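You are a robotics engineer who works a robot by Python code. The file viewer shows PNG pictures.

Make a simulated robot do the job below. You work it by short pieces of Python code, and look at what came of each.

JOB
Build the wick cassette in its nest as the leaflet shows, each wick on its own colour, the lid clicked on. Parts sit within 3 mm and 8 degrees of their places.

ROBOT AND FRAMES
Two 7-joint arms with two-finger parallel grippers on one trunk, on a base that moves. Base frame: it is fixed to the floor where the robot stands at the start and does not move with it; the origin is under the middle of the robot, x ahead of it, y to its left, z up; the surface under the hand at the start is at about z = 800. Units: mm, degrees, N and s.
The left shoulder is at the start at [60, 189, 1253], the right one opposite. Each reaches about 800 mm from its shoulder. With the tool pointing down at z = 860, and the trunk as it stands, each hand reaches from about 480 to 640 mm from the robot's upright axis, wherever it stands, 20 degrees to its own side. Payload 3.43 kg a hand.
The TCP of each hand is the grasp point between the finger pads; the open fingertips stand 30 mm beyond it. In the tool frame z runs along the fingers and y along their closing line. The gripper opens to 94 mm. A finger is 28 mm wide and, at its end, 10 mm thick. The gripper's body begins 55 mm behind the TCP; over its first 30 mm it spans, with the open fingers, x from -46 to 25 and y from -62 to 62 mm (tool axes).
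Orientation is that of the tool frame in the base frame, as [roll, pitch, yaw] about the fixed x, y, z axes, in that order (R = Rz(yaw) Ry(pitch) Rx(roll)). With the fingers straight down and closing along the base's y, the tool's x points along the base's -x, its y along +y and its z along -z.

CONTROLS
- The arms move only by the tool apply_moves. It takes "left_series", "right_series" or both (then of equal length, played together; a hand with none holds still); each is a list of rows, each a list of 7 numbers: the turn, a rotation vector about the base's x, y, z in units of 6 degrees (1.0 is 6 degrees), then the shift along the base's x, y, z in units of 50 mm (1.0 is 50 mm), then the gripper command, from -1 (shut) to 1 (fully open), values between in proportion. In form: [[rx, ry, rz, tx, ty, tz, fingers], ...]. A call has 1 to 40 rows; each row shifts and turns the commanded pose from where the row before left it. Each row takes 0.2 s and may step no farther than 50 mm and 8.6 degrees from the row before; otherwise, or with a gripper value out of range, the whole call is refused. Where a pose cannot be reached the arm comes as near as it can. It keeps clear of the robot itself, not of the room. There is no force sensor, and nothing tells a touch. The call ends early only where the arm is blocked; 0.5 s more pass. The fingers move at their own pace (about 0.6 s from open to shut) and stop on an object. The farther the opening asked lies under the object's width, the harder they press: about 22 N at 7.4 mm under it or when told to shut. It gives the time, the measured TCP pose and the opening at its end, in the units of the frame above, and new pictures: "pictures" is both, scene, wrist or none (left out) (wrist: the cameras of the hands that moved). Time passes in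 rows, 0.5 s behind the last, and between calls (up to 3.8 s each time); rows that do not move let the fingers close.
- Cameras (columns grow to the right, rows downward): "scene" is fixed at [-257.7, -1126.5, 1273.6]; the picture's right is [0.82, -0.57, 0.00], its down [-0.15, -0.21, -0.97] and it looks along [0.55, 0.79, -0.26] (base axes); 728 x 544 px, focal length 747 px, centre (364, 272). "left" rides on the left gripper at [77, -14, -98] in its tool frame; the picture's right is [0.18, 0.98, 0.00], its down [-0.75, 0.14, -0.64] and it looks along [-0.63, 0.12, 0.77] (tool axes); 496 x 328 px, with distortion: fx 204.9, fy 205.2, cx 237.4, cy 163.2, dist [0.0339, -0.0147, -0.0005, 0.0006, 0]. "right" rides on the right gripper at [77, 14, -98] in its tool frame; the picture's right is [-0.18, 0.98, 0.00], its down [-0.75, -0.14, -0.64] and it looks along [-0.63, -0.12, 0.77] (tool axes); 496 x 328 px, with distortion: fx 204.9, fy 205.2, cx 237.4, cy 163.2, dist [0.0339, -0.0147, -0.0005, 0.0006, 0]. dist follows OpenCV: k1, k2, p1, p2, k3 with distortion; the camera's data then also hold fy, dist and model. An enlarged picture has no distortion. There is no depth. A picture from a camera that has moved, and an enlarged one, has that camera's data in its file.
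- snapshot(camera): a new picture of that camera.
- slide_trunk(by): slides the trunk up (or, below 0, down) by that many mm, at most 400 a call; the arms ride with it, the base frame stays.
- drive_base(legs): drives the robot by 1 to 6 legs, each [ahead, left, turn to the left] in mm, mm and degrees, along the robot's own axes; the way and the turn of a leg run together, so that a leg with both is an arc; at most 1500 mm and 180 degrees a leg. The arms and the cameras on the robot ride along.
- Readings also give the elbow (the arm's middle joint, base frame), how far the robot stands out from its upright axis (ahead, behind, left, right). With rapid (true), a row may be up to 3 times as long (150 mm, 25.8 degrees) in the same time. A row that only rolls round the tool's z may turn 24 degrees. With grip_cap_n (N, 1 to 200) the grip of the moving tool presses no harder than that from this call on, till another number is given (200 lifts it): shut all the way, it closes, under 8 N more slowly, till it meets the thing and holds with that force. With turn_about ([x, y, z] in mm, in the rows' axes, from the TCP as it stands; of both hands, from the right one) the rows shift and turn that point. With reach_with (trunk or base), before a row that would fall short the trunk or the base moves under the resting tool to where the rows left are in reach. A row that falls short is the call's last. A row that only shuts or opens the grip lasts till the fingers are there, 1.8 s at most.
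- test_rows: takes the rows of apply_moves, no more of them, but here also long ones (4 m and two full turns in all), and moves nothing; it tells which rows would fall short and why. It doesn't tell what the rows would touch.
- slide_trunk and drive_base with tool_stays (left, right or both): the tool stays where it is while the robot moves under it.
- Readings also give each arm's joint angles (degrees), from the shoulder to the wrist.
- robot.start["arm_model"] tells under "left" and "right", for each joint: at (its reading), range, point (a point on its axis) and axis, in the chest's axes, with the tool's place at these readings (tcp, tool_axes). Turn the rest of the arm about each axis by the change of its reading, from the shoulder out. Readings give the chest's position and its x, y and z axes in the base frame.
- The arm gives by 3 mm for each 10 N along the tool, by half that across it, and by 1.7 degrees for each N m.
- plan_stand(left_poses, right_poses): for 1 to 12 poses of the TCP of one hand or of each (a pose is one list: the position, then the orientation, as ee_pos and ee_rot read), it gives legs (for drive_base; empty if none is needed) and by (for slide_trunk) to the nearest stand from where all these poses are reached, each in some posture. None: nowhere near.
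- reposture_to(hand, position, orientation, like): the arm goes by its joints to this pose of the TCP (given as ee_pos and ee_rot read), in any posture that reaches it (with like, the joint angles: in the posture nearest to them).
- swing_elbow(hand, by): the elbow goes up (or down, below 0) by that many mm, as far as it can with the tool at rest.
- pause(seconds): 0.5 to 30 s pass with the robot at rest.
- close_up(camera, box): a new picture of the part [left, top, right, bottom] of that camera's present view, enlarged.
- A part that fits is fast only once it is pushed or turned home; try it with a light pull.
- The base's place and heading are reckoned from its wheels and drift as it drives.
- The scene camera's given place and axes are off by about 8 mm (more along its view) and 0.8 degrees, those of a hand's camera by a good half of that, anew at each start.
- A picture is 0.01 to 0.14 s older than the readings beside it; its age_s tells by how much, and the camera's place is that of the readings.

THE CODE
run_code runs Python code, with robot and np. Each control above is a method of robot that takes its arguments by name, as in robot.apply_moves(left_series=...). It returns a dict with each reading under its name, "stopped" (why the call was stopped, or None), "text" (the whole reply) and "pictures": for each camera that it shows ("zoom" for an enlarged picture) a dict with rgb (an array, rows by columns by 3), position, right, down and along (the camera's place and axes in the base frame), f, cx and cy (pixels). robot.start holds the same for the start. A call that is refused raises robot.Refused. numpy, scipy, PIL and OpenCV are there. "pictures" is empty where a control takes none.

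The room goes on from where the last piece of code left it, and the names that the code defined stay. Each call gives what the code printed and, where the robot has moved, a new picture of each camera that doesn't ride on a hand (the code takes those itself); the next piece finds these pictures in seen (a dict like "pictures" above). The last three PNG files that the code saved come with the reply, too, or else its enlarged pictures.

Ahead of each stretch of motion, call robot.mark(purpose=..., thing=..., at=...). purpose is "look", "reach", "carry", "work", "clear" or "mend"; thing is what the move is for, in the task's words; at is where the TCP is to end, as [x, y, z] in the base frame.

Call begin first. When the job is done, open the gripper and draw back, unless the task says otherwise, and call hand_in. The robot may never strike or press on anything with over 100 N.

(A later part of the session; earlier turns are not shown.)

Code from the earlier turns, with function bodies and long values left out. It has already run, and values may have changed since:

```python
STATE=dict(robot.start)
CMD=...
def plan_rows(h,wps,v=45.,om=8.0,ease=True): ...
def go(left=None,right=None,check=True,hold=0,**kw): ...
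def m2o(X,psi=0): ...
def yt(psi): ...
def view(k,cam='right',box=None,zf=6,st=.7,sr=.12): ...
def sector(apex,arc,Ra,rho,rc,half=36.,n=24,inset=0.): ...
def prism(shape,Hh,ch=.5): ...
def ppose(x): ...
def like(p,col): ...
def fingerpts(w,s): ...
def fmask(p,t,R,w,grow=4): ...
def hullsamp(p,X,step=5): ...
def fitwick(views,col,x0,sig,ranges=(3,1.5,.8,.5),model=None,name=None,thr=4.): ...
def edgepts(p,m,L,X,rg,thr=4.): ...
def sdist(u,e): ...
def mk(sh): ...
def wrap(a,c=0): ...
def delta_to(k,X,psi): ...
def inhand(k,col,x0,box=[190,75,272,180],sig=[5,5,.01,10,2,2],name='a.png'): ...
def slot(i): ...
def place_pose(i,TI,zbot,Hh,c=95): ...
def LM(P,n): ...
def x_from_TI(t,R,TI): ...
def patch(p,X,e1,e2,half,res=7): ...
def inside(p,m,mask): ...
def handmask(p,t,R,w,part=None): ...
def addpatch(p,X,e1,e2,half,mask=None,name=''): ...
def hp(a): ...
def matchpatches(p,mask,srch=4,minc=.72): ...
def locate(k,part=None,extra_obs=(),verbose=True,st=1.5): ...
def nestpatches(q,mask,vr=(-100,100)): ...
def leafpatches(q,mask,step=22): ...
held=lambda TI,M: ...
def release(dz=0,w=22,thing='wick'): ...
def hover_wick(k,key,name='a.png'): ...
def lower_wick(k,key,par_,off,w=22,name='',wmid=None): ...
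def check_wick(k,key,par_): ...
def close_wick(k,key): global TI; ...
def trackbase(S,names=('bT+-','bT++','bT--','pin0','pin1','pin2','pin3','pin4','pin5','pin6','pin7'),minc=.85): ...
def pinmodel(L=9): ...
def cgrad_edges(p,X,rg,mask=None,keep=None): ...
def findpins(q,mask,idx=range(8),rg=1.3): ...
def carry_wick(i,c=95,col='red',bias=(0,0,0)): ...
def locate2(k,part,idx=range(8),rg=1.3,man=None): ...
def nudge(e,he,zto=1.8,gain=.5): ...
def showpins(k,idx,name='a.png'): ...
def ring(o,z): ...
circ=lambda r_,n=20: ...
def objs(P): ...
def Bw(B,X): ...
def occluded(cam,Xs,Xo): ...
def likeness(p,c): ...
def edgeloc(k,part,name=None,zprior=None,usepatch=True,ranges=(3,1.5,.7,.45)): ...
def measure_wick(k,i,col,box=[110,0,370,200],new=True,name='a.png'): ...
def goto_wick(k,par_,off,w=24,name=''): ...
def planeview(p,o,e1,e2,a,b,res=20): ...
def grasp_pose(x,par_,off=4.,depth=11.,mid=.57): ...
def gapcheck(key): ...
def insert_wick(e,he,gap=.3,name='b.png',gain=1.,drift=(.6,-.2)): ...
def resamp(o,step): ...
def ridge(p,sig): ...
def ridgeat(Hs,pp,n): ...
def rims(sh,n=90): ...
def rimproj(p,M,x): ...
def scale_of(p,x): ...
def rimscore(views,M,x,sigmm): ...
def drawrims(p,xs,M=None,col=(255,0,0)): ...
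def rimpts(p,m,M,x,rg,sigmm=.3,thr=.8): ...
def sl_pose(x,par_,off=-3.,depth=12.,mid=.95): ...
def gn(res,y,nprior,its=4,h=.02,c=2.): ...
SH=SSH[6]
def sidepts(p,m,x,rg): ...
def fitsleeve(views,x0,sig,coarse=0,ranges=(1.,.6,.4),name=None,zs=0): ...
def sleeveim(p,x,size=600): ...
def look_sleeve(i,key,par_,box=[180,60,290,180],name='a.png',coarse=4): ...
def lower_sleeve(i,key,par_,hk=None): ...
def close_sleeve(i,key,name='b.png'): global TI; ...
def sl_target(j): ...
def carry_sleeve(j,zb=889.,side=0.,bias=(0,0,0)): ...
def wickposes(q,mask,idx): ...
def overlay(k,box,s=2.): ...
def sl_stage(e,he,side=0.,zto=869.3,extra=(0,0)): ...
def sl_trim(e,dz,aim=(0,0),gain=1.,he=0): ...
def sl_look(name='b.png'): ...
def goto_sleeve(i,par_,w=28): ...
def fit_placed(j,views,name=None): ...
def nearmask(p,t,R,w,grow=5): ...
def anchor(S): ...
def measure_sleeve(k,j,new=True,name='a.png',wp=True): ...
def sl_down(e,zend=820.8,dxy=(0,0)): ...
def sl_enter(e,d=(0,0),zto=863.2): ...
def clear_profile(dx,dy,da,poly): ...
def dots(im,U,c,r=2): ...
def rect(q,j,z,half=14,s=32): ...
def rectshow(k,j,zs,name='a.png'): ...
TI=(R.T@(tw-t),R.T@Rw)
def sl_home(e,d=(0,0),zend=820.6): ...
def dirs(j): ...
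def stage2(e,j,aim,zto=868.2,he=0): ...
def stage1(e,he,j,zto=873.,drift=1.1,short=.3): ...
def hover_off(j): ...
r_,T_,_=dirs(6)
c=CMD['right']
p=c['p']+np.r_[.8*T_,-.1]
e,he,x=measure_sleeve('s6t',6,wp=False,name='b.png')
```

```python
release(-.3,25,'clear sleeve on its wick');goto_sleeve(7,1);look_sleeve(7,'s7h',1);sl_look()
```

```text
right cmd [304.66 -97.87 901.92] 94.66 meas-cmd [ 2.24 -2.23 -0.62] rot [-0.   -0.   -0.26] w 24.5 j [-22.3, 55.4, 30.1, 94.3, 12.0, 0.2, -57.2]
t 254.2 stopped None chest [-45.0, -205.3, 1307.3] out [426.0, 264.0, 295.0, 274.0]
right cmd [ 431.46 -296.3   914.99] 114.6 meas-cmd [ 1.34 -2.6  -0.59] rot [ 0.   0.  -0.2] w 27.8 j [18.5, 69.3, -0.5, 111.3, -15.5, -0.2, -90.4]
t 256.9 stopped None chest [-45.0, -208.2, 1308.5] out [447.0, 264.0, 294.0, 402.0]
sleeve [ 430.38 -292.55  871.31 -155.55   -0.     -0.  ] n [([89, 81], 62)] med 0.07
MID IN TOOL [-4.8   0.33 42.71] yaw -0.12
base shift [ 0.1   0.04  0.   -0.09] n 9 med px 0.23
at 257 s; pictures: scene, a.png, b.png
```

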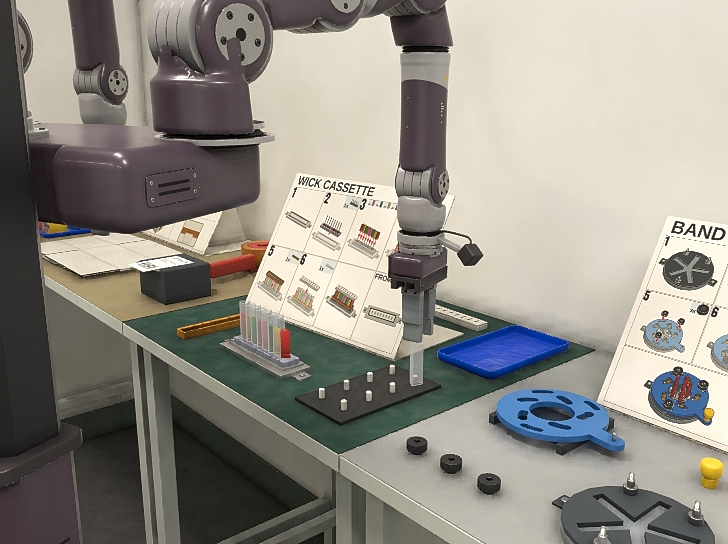

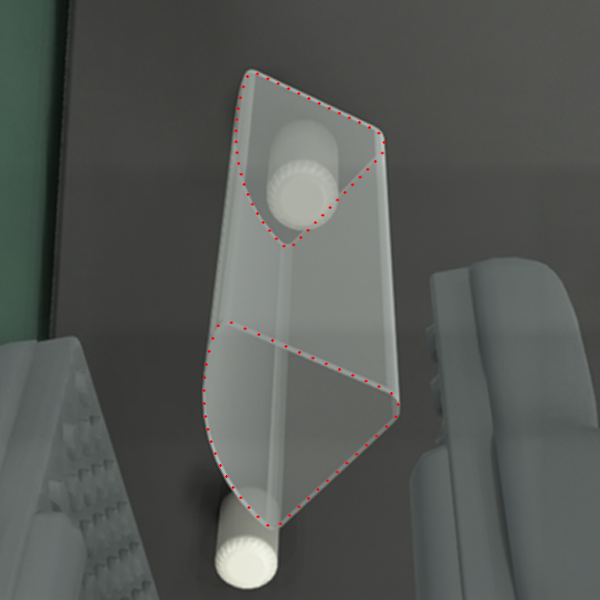

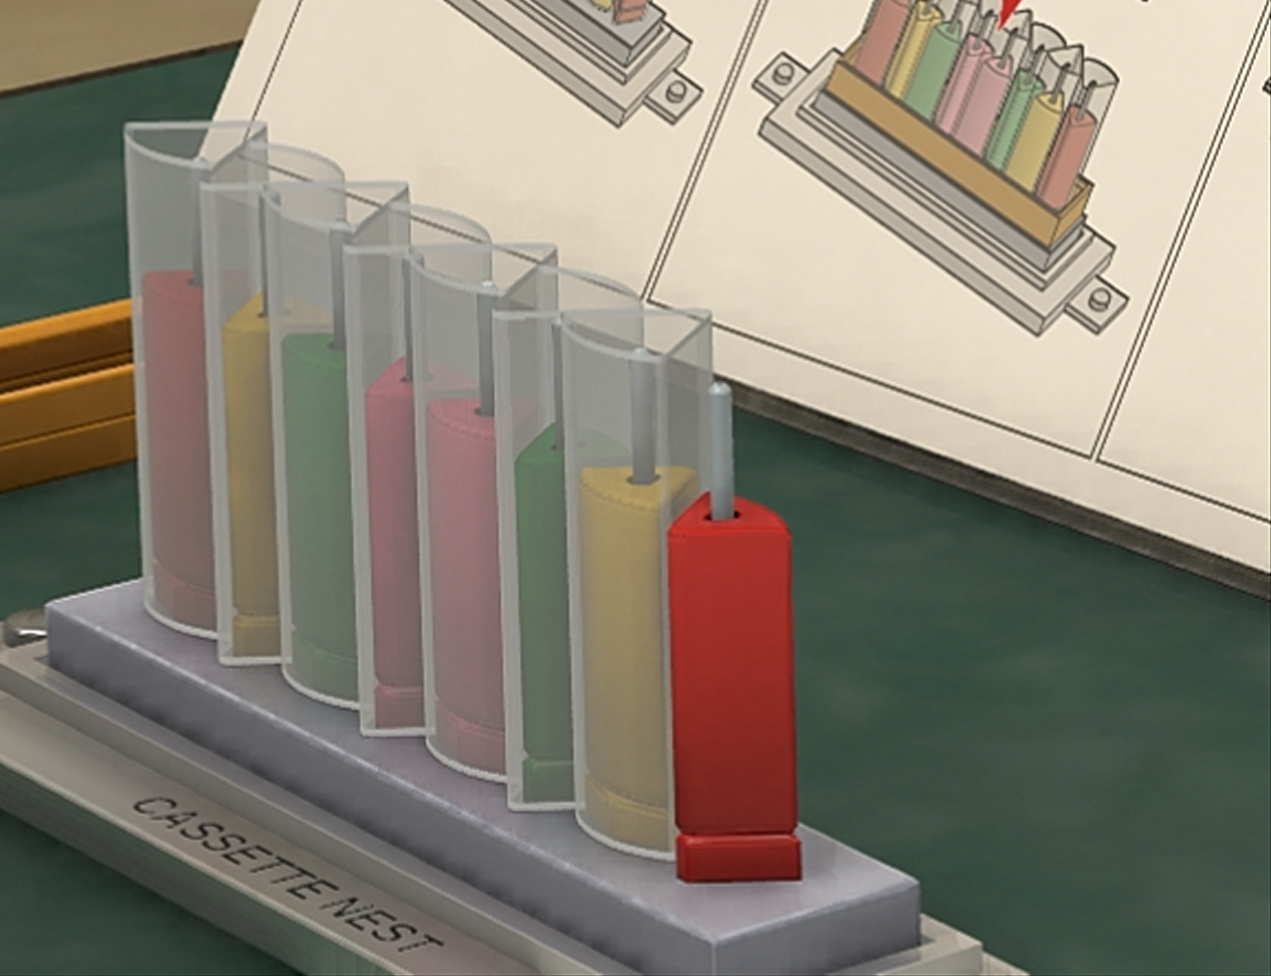

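```python
e=lower_sleeve(7,'s7',1)
if abs(e[1])<1.4:
    close_sleeve(7,'s7');assert abs(TI[0][1]+1)<.8
    carry_sleeve(7,890,side=0,bias=np.r_[hover_off(7)+[.1,2.2],-.5]); e,he,x=measure_sleeve('s7p',7);print('wanted',hover_off(7))
```

```text
right cmd [ 430.41 -294.79  890.28] 114.48 meas-cmd [ 1.09 -0.81 -0.18] rot [ 0.14  0.17 -0.08] w 27.8 j [18.3, 72.7, 1.4, 107.2, -14.4, -1.2, -91.3]
t 257.8 stopped None chest [-45.0, -208.3, 1308.5] out [450.0, 264.0, 294.0, 400.0]
sleeve [ 430.6  -290.8   871.31 -155.42   -0.     -0.  ] n [([84, 82], 70)] med 0.07
MID IN TOOL [-2.46 -0.07 17.99] yaw 0.02
right cmd [ 430.41 -294.79  890.28] 114.48 meas-cmd [-0.01 -1.71 -0.48] rot [ 0.1   0.26 -0.08] w 17.9 j [18.3, 73.1, 0.4, 107.6, -15.1, -0.9, -90.7]
t 259.0 stopped None chest [-45.1, -208.2, 1308.5] out [451.0, 264.0, 294.0, 400.0]
sleeve [ 430.79 -292.08  871.31 -155.9    -0.64    0.34] n [([36, 83], 34)] med 0.04
top in tool [-2.12 -1.24 18.57] bottom [-1.39 -0.81 83.67] heading-psi 89.53298576970008
Traceback (most recent call last):
  File "code141", line 4, in <module>
    carry_sleeve(7,890,side=0,bias=np.r_[hover_off(7)+[.1,2.2],-.5]); e,he,x=measure_sleeve('s7p',7);print('wanted',hover_off(7))
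    ~~~~~~~~~~~~^^^^^^^^^^^^^^^^^^^^^^^^^^^^^^^^^^^^^^^^^^^^^^^^^^^^
  File "code81", line 16, in carry_sleeve
    return go(right=wp,om=8.4)
  File "code11", line 42, in go
    if 'every row is in reach' not in tx: raise RuntimeError(tx)
                                          ^^^^^^^^^^^^^^^^^^^^^^
RuntimeError: right hand would fall short: row 3 (row 3: joint 5 at its end (1 is at the shoulder); short by 10.0 mm and 1.0 degrees; another posture of the arm reaches the last pose; with reach_with the robot looks for a place from which the rows are in reach)
at 259 s; pictures: scene, a.png, b.png
```

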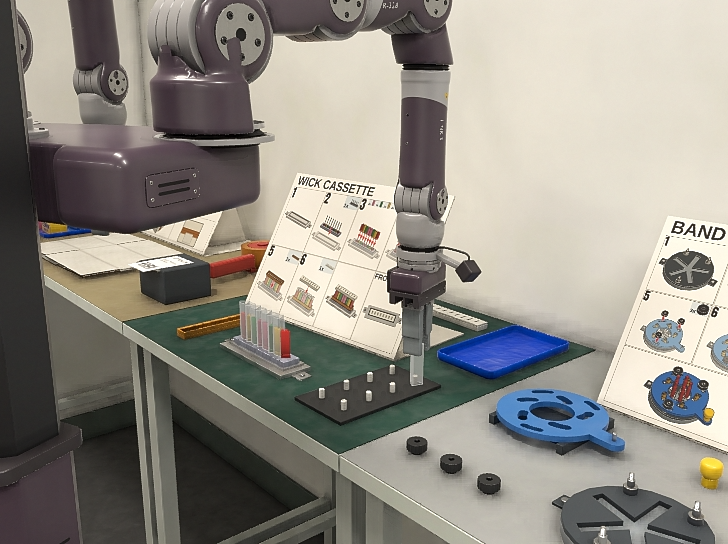

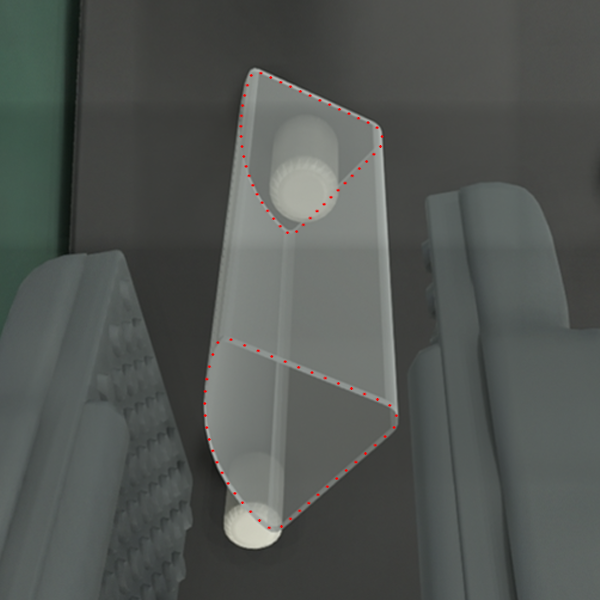

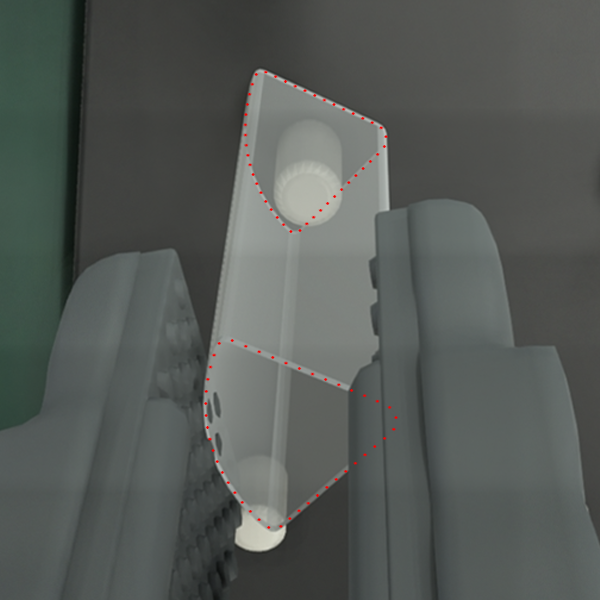

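```python
j=7;X,ps=place_pose(j,TI,890,SH,95);X=X+(sl_target(j)[0]-slot(j)[0]);X,ps=m2o(X,ps);X=X+np.r_[hover_off(7)+[.1,2.2],-.5]
p0=CMD['right']['p'].copy();a0=CMD['right']['psi'];f=lambda s:a0+(ps-a0)*s;print(X,ps)
def tryp(wp,**kw):
    rows=plan_rows('right',wp,om=8.4,**kw)[0];tx=robot.test_rows(right_series=rows)['text'];print(len(rows),tx[:200])
cands={}
cands['A']=[(p0+[0,0,18],a0,0,12),(p0+[-35,10,40],f(.1),0),((335,-225,975),f(.5),0),((X[0]+6,X[1]-35,982),f(.97),0),((X[0],X[1],980),ps,0,22),(X,ps,0,10)]
cands['B']=[(p0+[0,0,18],a0,0,12),(p0+[-20,25,50],f(.1),0),((350,-205,978),f(.5),0),((X[0]+12,X[1]-28,982),f(.97),0),((X[0],X[1],980),ps,0,22),(X,ps,0,10)]
cands['C']=[(p0+[0,0,18],a0,0,12),(p0+[-5,35,55],f(.1),0),((375,-185,980),f(.5),0),((X[0]+20,X[1]-18,982),f(.97),0),((X[0],X[1],980),ps,0,22),(X,ps,0,10)]
for k,wp in cands.items(): print(k,end=' ');tryp(wp)
print(STATE.keys())
```

```text
[ 305.26 -113.03  973.16] 95.1026070732125
A 10 every row is in reach
B 10 every row is in reach
C 10 right hand would fall short: row 3 (row 3: the arm can't take that pose from this posture; short by 10.0 mm and 0.0 degrees; another posture of the arm reaches the last pose; with reach_with the robot
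dict_keys(['stopped', 'text', 'time_s', 'left_ee_pos', 'left_ee_rot', 'left_gripper_width', 'left_joint angles', 'left_elbow', 'right_ee_pos', 'right_ee_rot', 'right_gripper_width', 'right_joint angles', 'right_elbow', 'trunk travel left (down, up)', 'robot x, y, heading', 'stands out', 'chest position', 'chest axes', 'pictures', 'arm_model', "left joints allow a turn about the tool's z of", "right joints allow a turn about the tool's z of"])
at 259 s; pictures: scene
```

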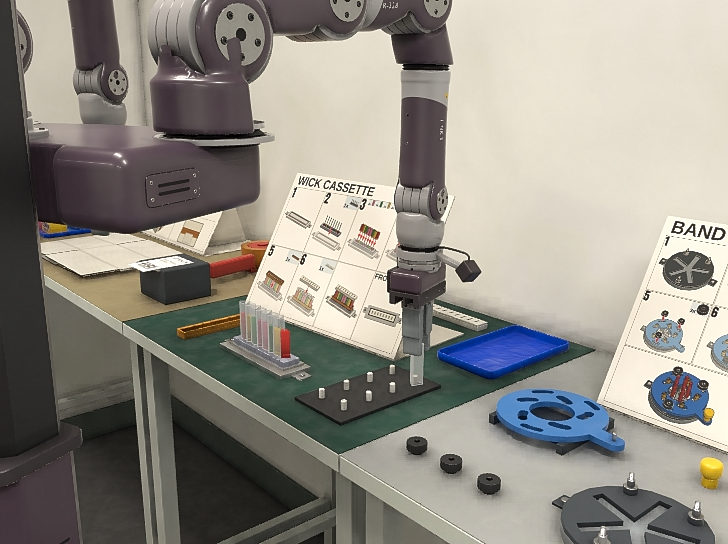

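```python
wp=[(p0+[0,0,24],a0,0,14),(p0+[-35,10,46],f(.1),0),((335,-225,975),f(.5),0),((X[0]+6,X[1]-35,982),f(.97),0),((X[0],X[1],980),ps,0,22),(X,ps,0,10)]
robot.mark(purpose='carry',thing='clear sleeve over its wick',at=list(map(float,X-[0,0,69.5])))
go(right=wp,om=8.4); e,he,x=measure_sleeve('s7p',7);print('wanted',hover_off(7))
```

```text
right cmd [ 305.26 -113.03  973.16] 95.1 meas-cmd [-0.56 -0.67 -0.06] rot [ 0.11 -0.09  0.2 ] w 17.9 j [-20.9, 55.4, 3.9, 121.4, -1.9, -0.9, -45.7]
t 261.4 stopped None chest [-46.8, -207.6, 1308.1] out [420.0, 264.0, 295.0, 273.0]
base shift [ 0.09  0.    0.   -0.05] n 9 med px 0.10
edgeloc [-0.61  1.1  -0.69  0.03  0.02  0.16 -0.01  0.04 -0.02] patches 11 wick6:2/0.16 wick7:56/0.09 tip7:2/0.18 plate:96/0.18
 B [298.89 -50.96 809.5  -85.19] nest [298.38 -50.89   4.93]

sleeve [ 304.79 -108.45  954.59 -174.88   -0.55    0.24] n [([40, 76], 31)] med 0.04
 slip in hand [-0.    0.15  0.   -0.04 -0.02 -0.01]
sleeve [ 304.77 -108.71  955.06 -174.88   -0.55    0.24] n [([40, 75], 31), ([14, 75], 109)] med 0.06
BOTTOM-TARGET [  0.3    1.11 889.96] (wrist only [0.27 1.03] ) heading err 0.31 tilt [-0.55  0.24] dz -0.8 wick off [ 0.01 -0.08 -0.73]
wanted [ 1.05 -0.93]
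at 261 s; pictures: scene, a.png
```

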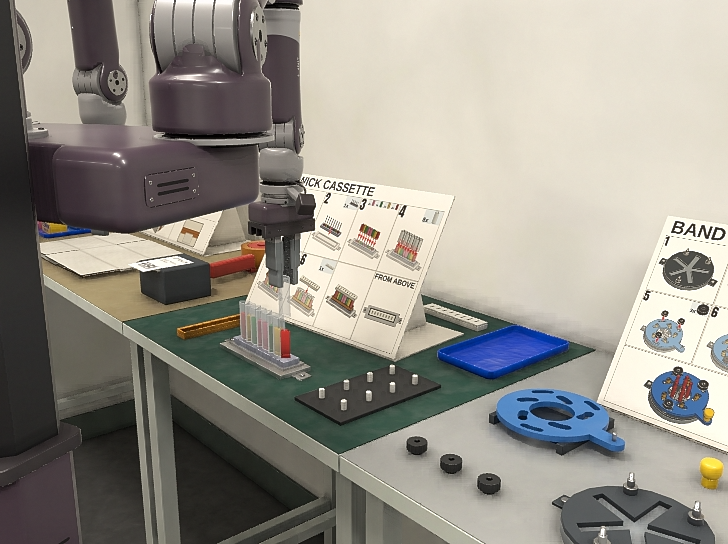

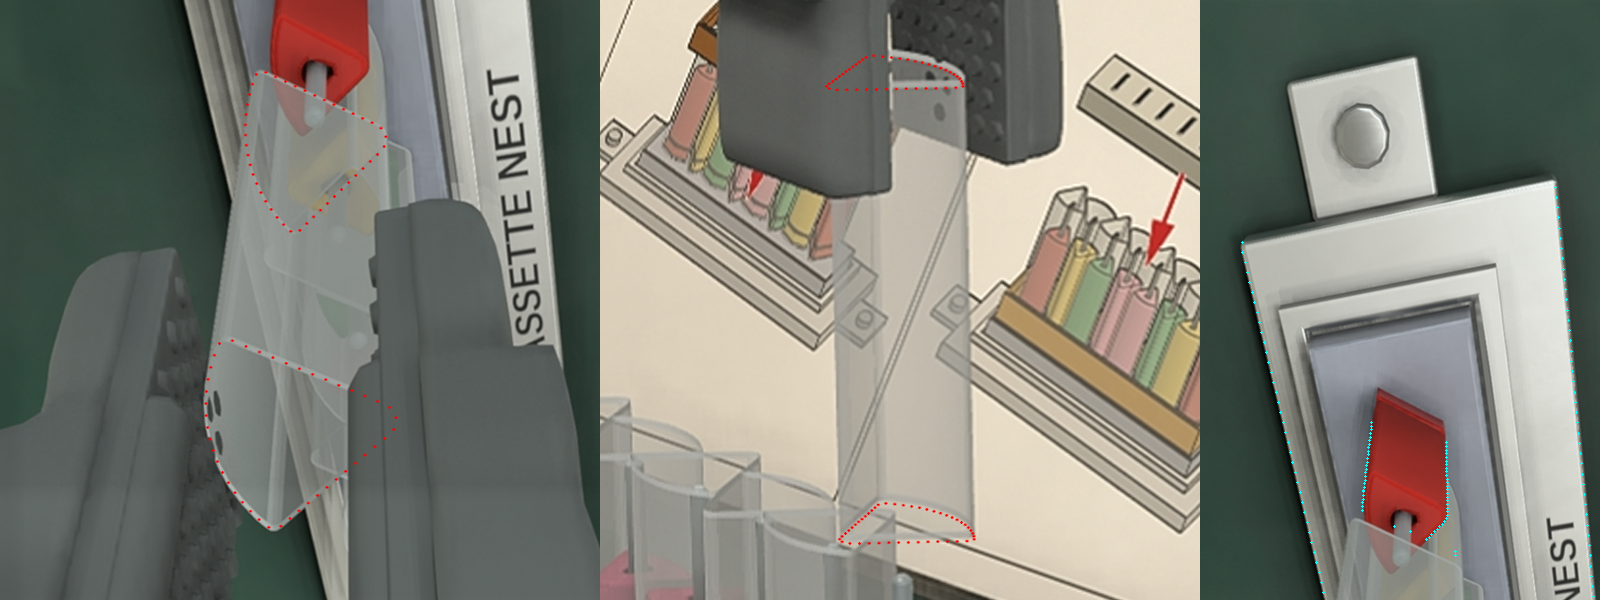

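```python
e+=[-.05,-.35,1.0];r_,T_,nf=dirs(7);c=CMD['right'];z=e[2];d0=-2.6*T_;d=-e[:2]-.7*T_+.4*r_
P_=lambda dd,zz:c['p']+np.r_[dd,zz-z];ps=c['psi']
go(right=[(P_(d0,888.5),ps,0,3),(P_(d0,882),ps,0,4),(P_(d0*.3+d*.7,875),ps,0,6),(P_(d,871.5),ps,0,3)],ease=False)
e,he,x=measure_sleeve('s7q',7,wp=False,name='b.png');rectshow('s7q',7,e[2],'a.png');print('r,T',e[:2]@r_,e[:2]@T_)
```

```text
right cmd [ 305.8  -113.95  953.71] 95.1 meas-cmd [ 1.3  -1.65 -1.11] rot [ 0.12 -0.19  0.2 ] w 17.9 j [-20.5, 58.6, 5.1, 118.9, 0.7, -3.0, -48.6]
t 263.5 stopped None chest [-46.9, -207.6, 1308.1] out [425.0, 264.0, 295.0, 273.0]
base shift [-0.    0.    0.    0.02] n 10 med px 0.07
edgeloc [-1.39  0.04 -0.54  0.01  0.02  0.14  0.01  0.03 -0.  ] patches 6 wick7:26/0.07 plate:96/0.18
 B [298.91 -50.93 809.5  -85.18] nest [298.38 -50.89   4.93]
sleeve [ 305.43 -110.47  933.75 -174.79   -0.57    0.1 ] n [([39, 80], 32)] med 0.04
 slip in hand [-0.01  0.15  0.    0.08 -0.03 -0.05]
sleeve [ 305.3  -111.15  935.16 -174.79   -0.57    0.1 ] n [([38, 85], 26), ([37, 85], 110)] med 0.07
BOTTOM-TARGET [  0.96  -1.38 870.05] (wrist only [ 1.   -1.29] ) heading err 0.39 tilt [-0.57  0.1 ] dz -1.4 wick off [ 0.01 -0.08 -0.73]
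r,T -0.4006221623177306 -1.6365358151487264
at 264 s; pictures: scene, b.png, a.png
```

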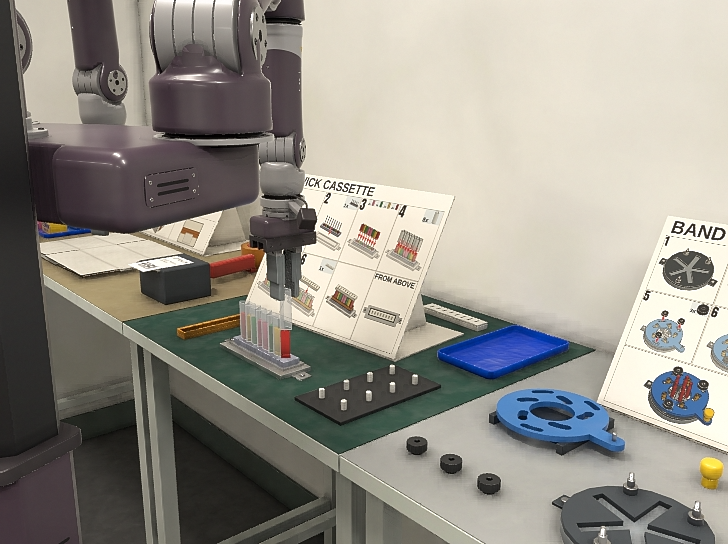

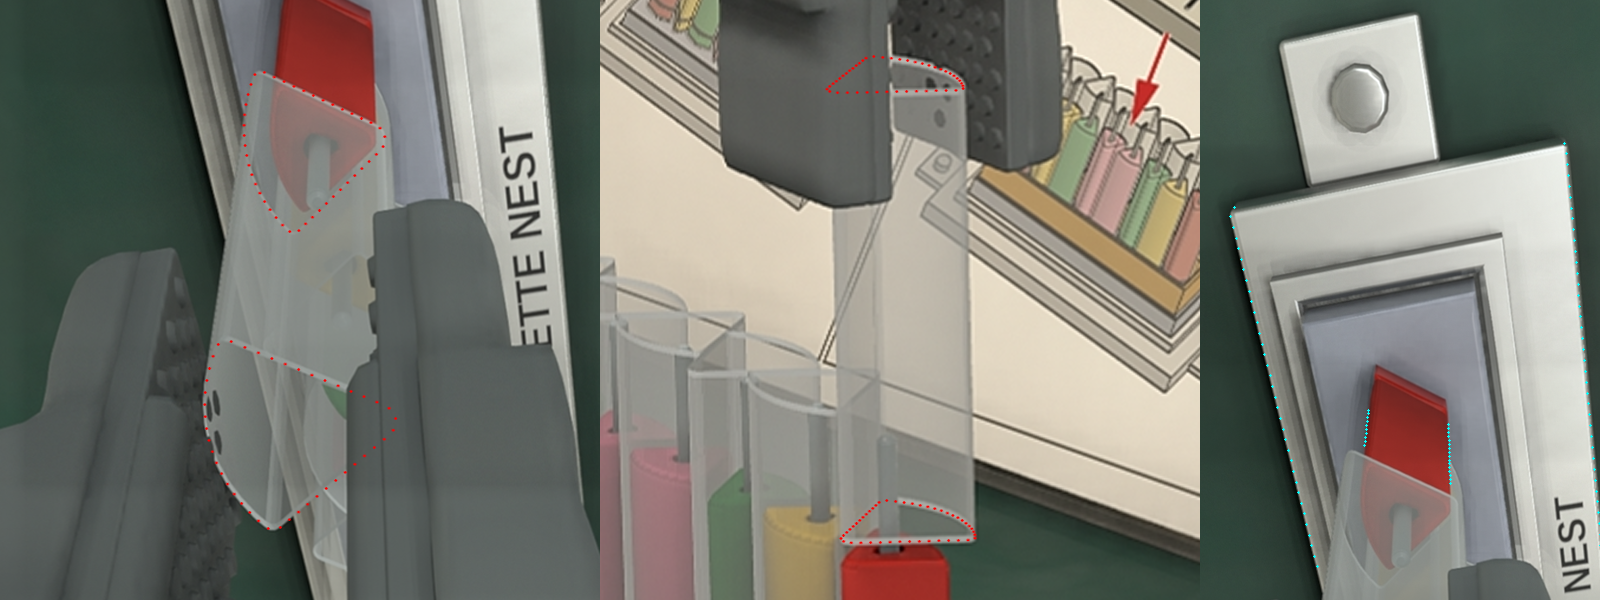

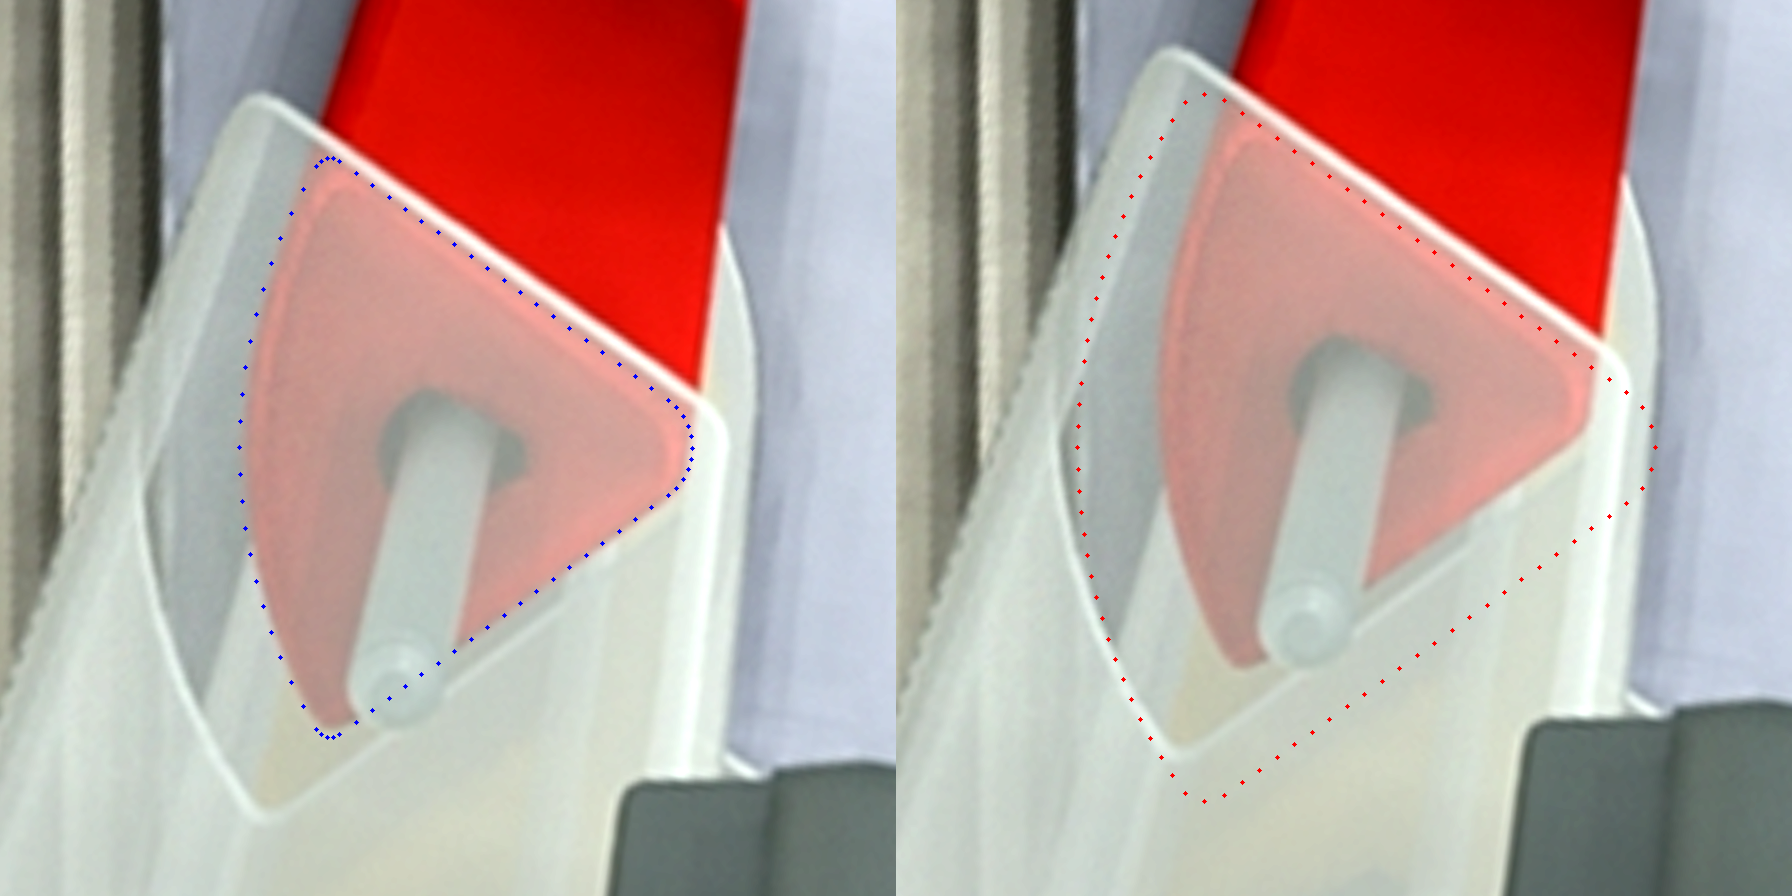

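```python
c=CMD['right'];go(right=[(c['p']+np.r_[1.3*T_+.4*r_,867.6-e[2]],c['psi'],0,1.)],ease=False)
e,he,x=measure_sleeve('s7r',7,wp=False,name='b.png');rectshow('s7r',7,e[2],'a.png');print('r,T',e[:2]@r_,e[:2]@T_)
```

```text
right cmd [ 305.09 -112.79  951.26] 95.1 meas-cmd [ 0.91 -1.01 -0.46] rot [ 0.12 -0.19  0.2 ] w 17.9 j [-20.7, 59.1, 5.1, 118.4, 0.9, -2.9, -48.6]
t 264.4 stopped None chest [-46.8, -207.6, 1308.1] out [426.0, 264.0, 295.0, 273.0]
base shift [0.   0.   0.   0.02] n 11 med px 0.09
edgeloc [-0.85 -0.31 -0.7  -0.01  0.01  0.13 -0.01  0.   -0.01] patches 6 wick7:27/0.05 plate:97/0.17
 B [298.9  -50.93 809.5  -85.17] nest [298.38 -50.89   4.93]
sleeve [ 306.06 -109.57  931.44 -174.76   -0.61    0.07] n [([39, 85], 31)] med 0.04
 slip in hand [-0.01  0.14  0.    0.12 -0.05 -0.07]
sleeve [ 305.91 -110.21  932.87 -174.76   -0.61    0.07] n [([37, 84], 32), ([35, 78], 110)] med 0.07
BOTTOM-TARGET [  1.59  -0.49 867.76] (wrist only [ 1.66 -0.44] ) heading err 0.41 tilt [-0.61  0.07] dz -1.4 wick off [ 0.01 -0.08 -0.73]
r,T 0.6876788116474397 -1.5194540476900265
at 264 s; pictures: scene, b.png, a.png
```

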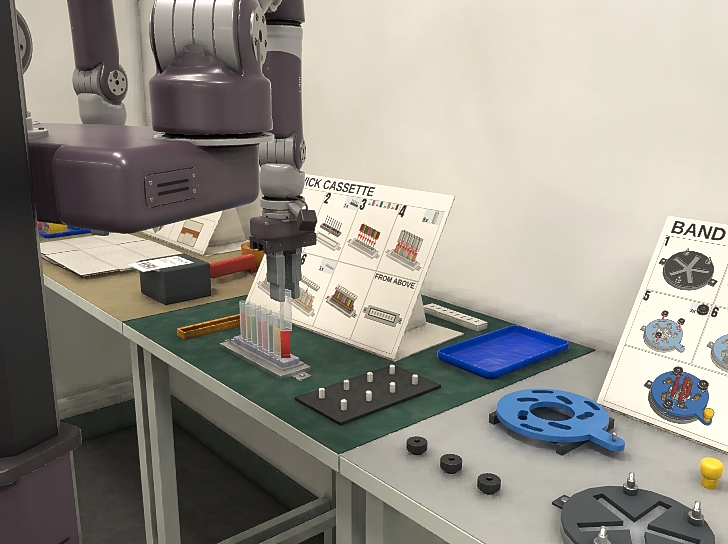

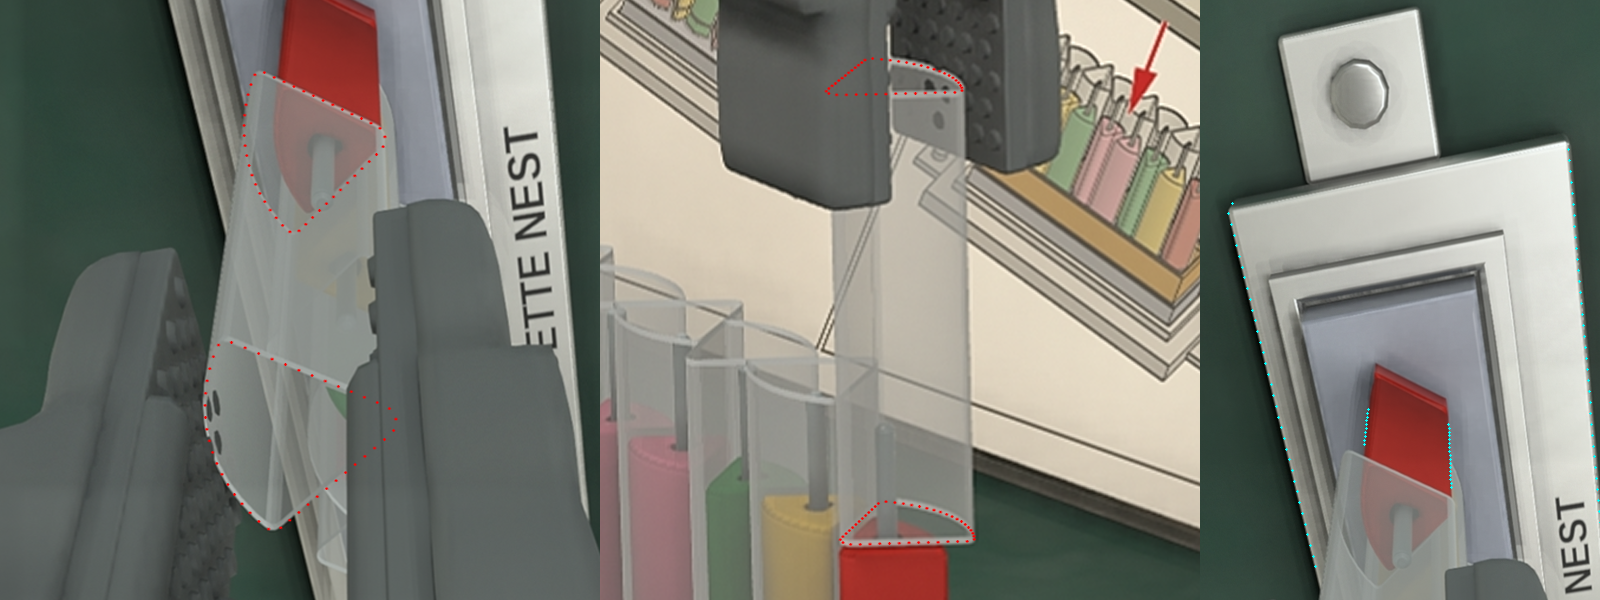

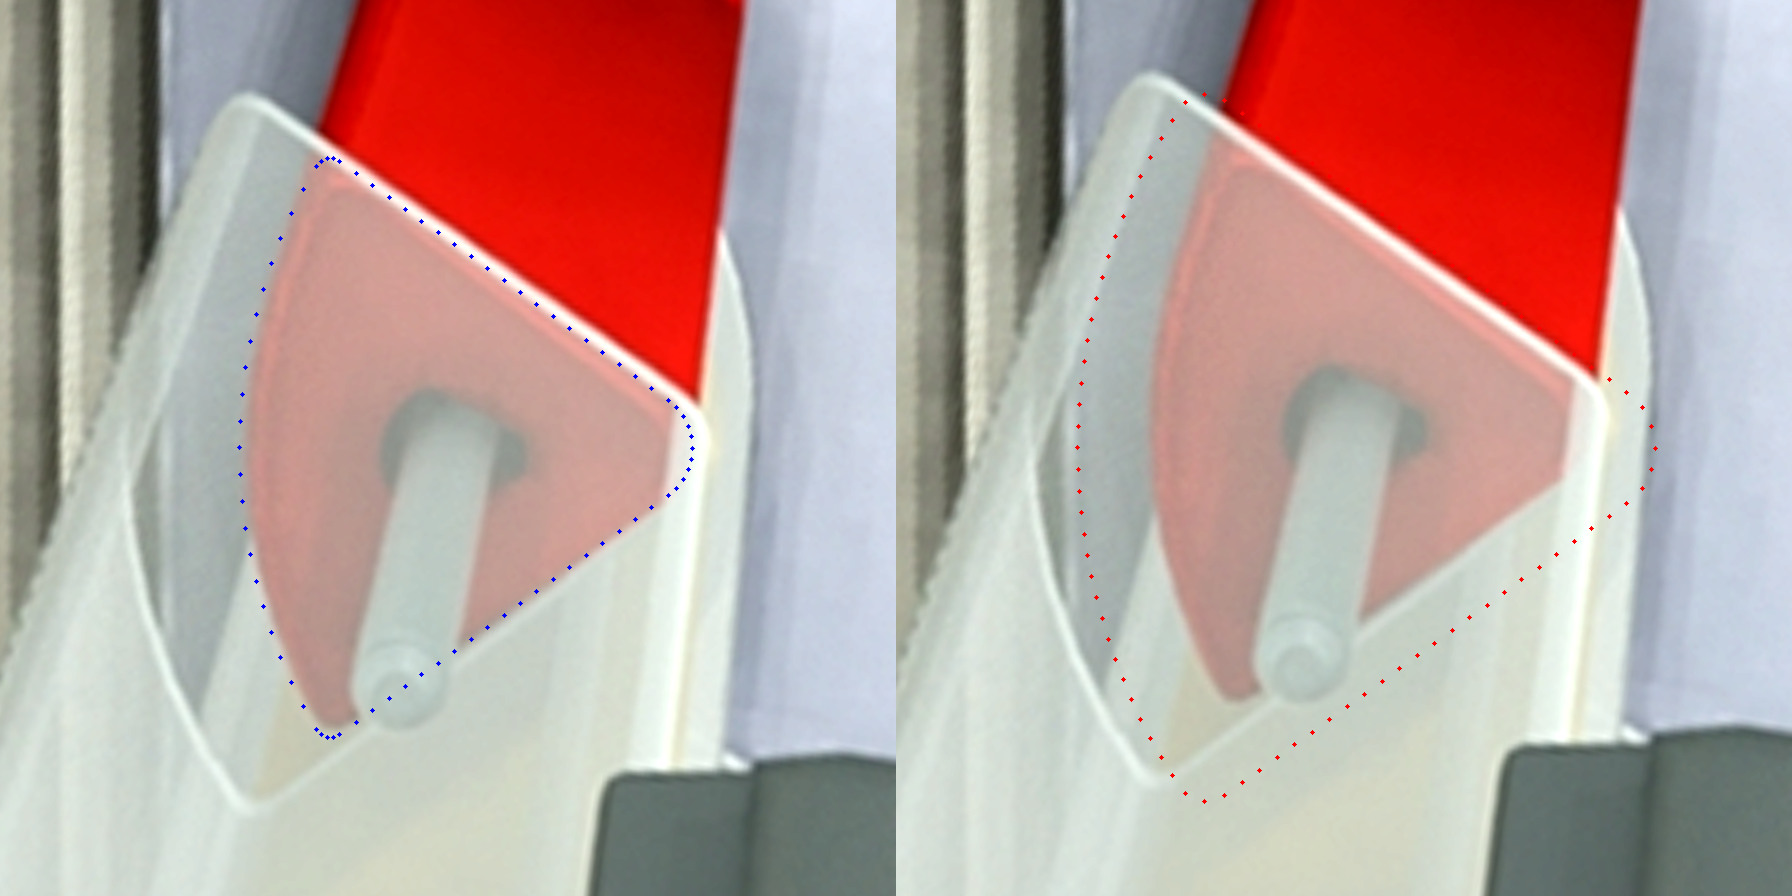

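```python
c=CMD['right'];go(right=[(c['p']+np.r_[1.25*T_-.4*r_,-.1],c['psi'],0,.5)],ease=False)
e,he,x=measure_sleeve('s7s',7,wp=False,name='b.png');rectshow('s7s',7,e[2],'a.png');print('r,T',e[:2]@r_,e[:2]@T_)
```

```text
right cmd [ 303.89 -112.26  951.16] 95.1 meas-cmd [ 0.51 -0.44  0.54] rot [ 0.12 -0.19  0.2 ] w 17.9 j [-21.0, 59.0, 5.2, 118.5, 1.1, -3.0, -48.4]
t 265.3 stopped None chest [-46.9, -207.6, 1308.1] out [425.0, 264.0, 295.0, 273.0]
base shift [0.02 0.03 0.   0.02] n 11 med px 0.11
edgeloc [ 0.08 -0.1  -1.35 -0.01 -0.    0.13 -0.02 -0.01 -0.02] patches 6 wick7:31/0.04 plate:97/0.19
 B [298.9  -50.91 809.5  -85.16] nest [298.38 -50.89   4.93]
sleeve [ 304.89 -108.34  931.99 -174.87   -0.6     0.11] n [([39, 80], 31)] med 0.04
 slip in hand [-0.02  0.17  0.    0.   -0.03 -0.02]
sleeve [ 304.85 -108.98  933.2  -174.87   -0.6     0.11] n [([37, 81], 32), ([35, 85], 107)] med 0.07
BOTTOM-TARGET [  0.49   0.72 868.09] (wrist only [0.45 0.86] ) heading err 0.29 tilt [-0.6   0.11] dz -1.2 wick off [ 0.01 -0.08 -0.73]
r,T 0.8637436821411063 0.1106461522446626
at 265 s; pictures: scene, b.png, a.png
```

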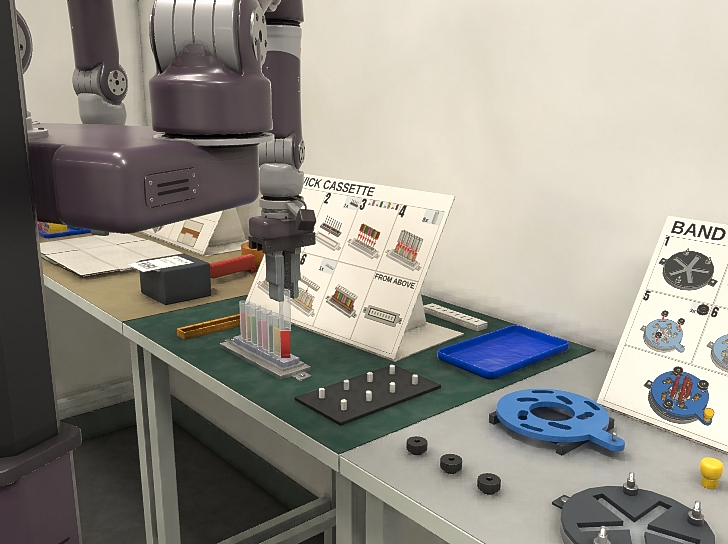

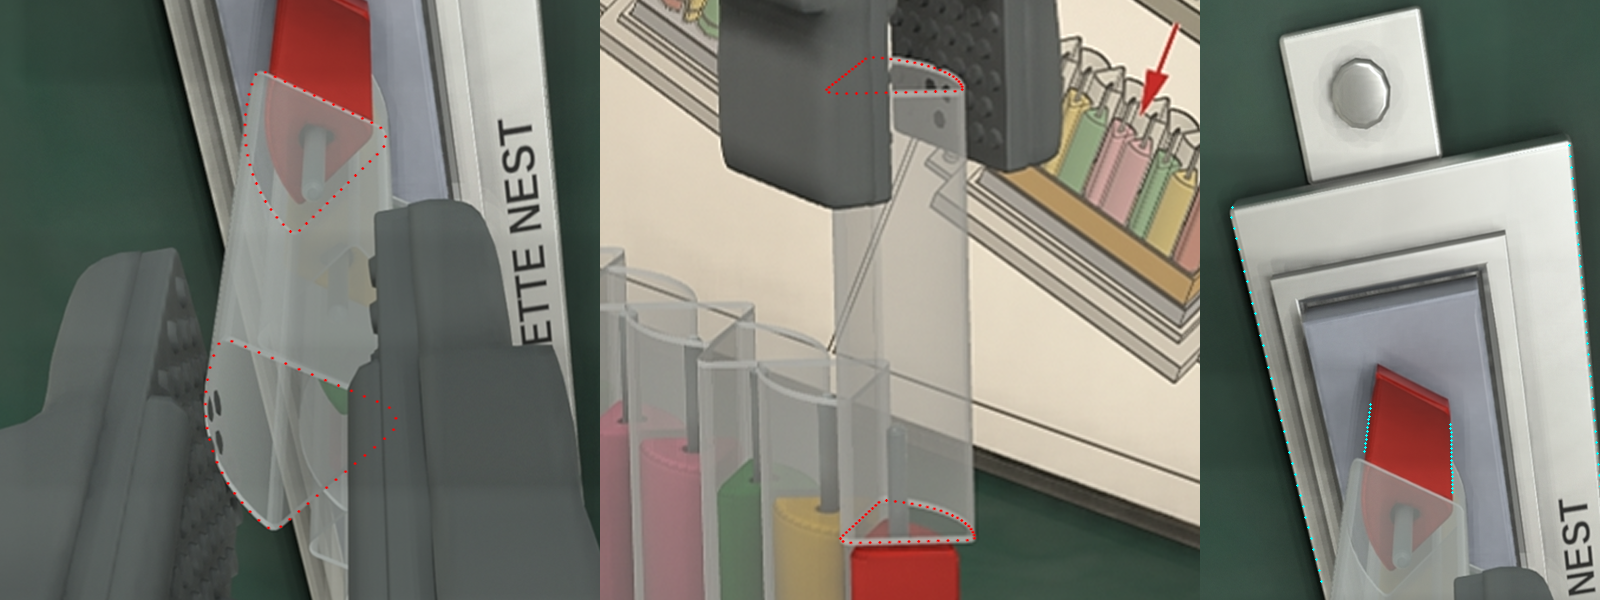

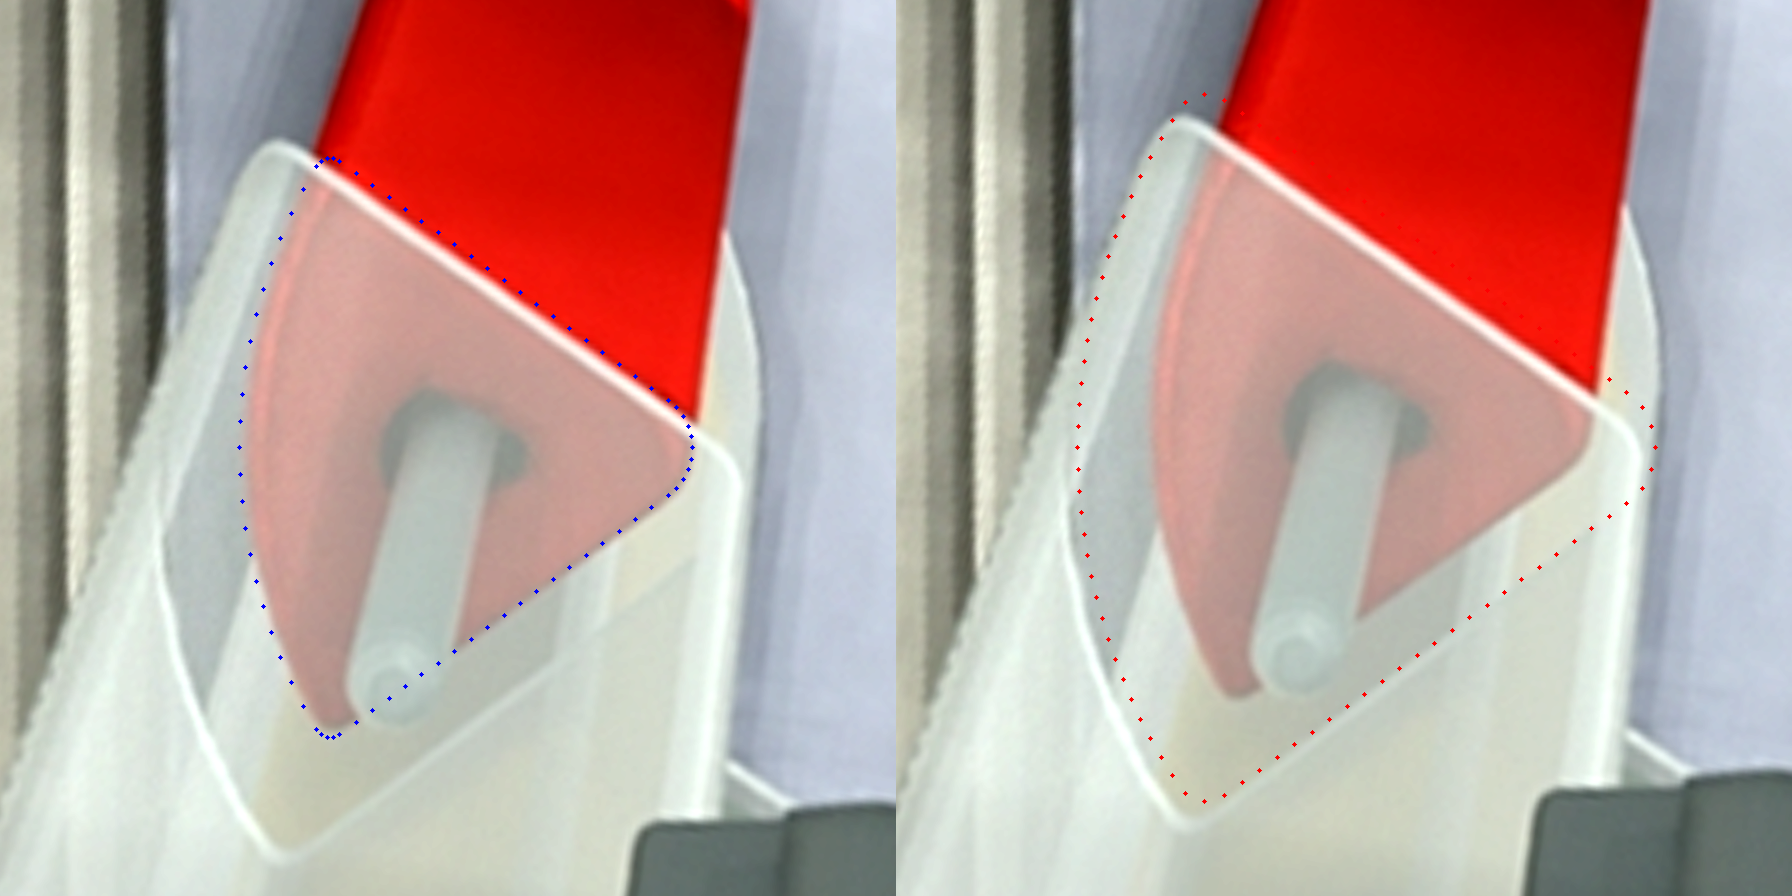

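```python
c=CMD['right'];go(right=[(c['p']+np.r_[.05*T_-.8*r_,-.6],c['psi'],0,.55)],ease=False)
e,he,x=measure_sleeve('s7t',7,wp=False,name='b.png');rectshow('s7t',7,e[2],'a.png');print('r,T',e[:2]@r_,e[:2]@T_)
```

```text
right cmd [ 303.32 -112.82  950.56] 95.1 meas-cmd [ 0.38 -0.48 -0.26] rot [ 0.12 -0.19  0.2 ] w 17.9 j [-21.0, 59.0, 5.3, 118.6, 1.0, -3.3, -48.4]
t 265.9 stopped None chest [-46.9, -207.6, 1308.1] out [424.0, 264.0, 295.0, 273.0]
base shift [-0.    0.02  0.   -0.01] n 11 med px 0.09
edgeloc [-0.   -0.13  0.03  0.02 -0.03  0.13 -0.    0.01 -0.01] patches 6 wick7:28/0.06 plate:94/0.14
 B [298.89 -50.87 809.5  -85.17] nest [298.38 -50.89   4.93]
sleeve [ 303.77 -109.17  931.77 -174.85   -0.52    0.06] n [([34, 78], 29)] med 0.05
 slip in hand [-0.02  0.12  0.    0.02  0.02 -0.03]
sleeve [ 303.6  -109.9   933.59 -174.85   -0.52    0.06] n [([33, 79], 32), ([35, 83], 115)] med 0.07
BOTTOM-TARGET [ -0.69  -0.13 868.48] (wrist only [-0.64 -0.15] ) heading err 0.32 tilt [-0.52  0.06] dz -1.8 wick off [ 0.01 -0.08 -0.73]
r,T -0.5535597870364857 0.4272913392290646
at 266 s; pictures: scene, b.png, a.png
```

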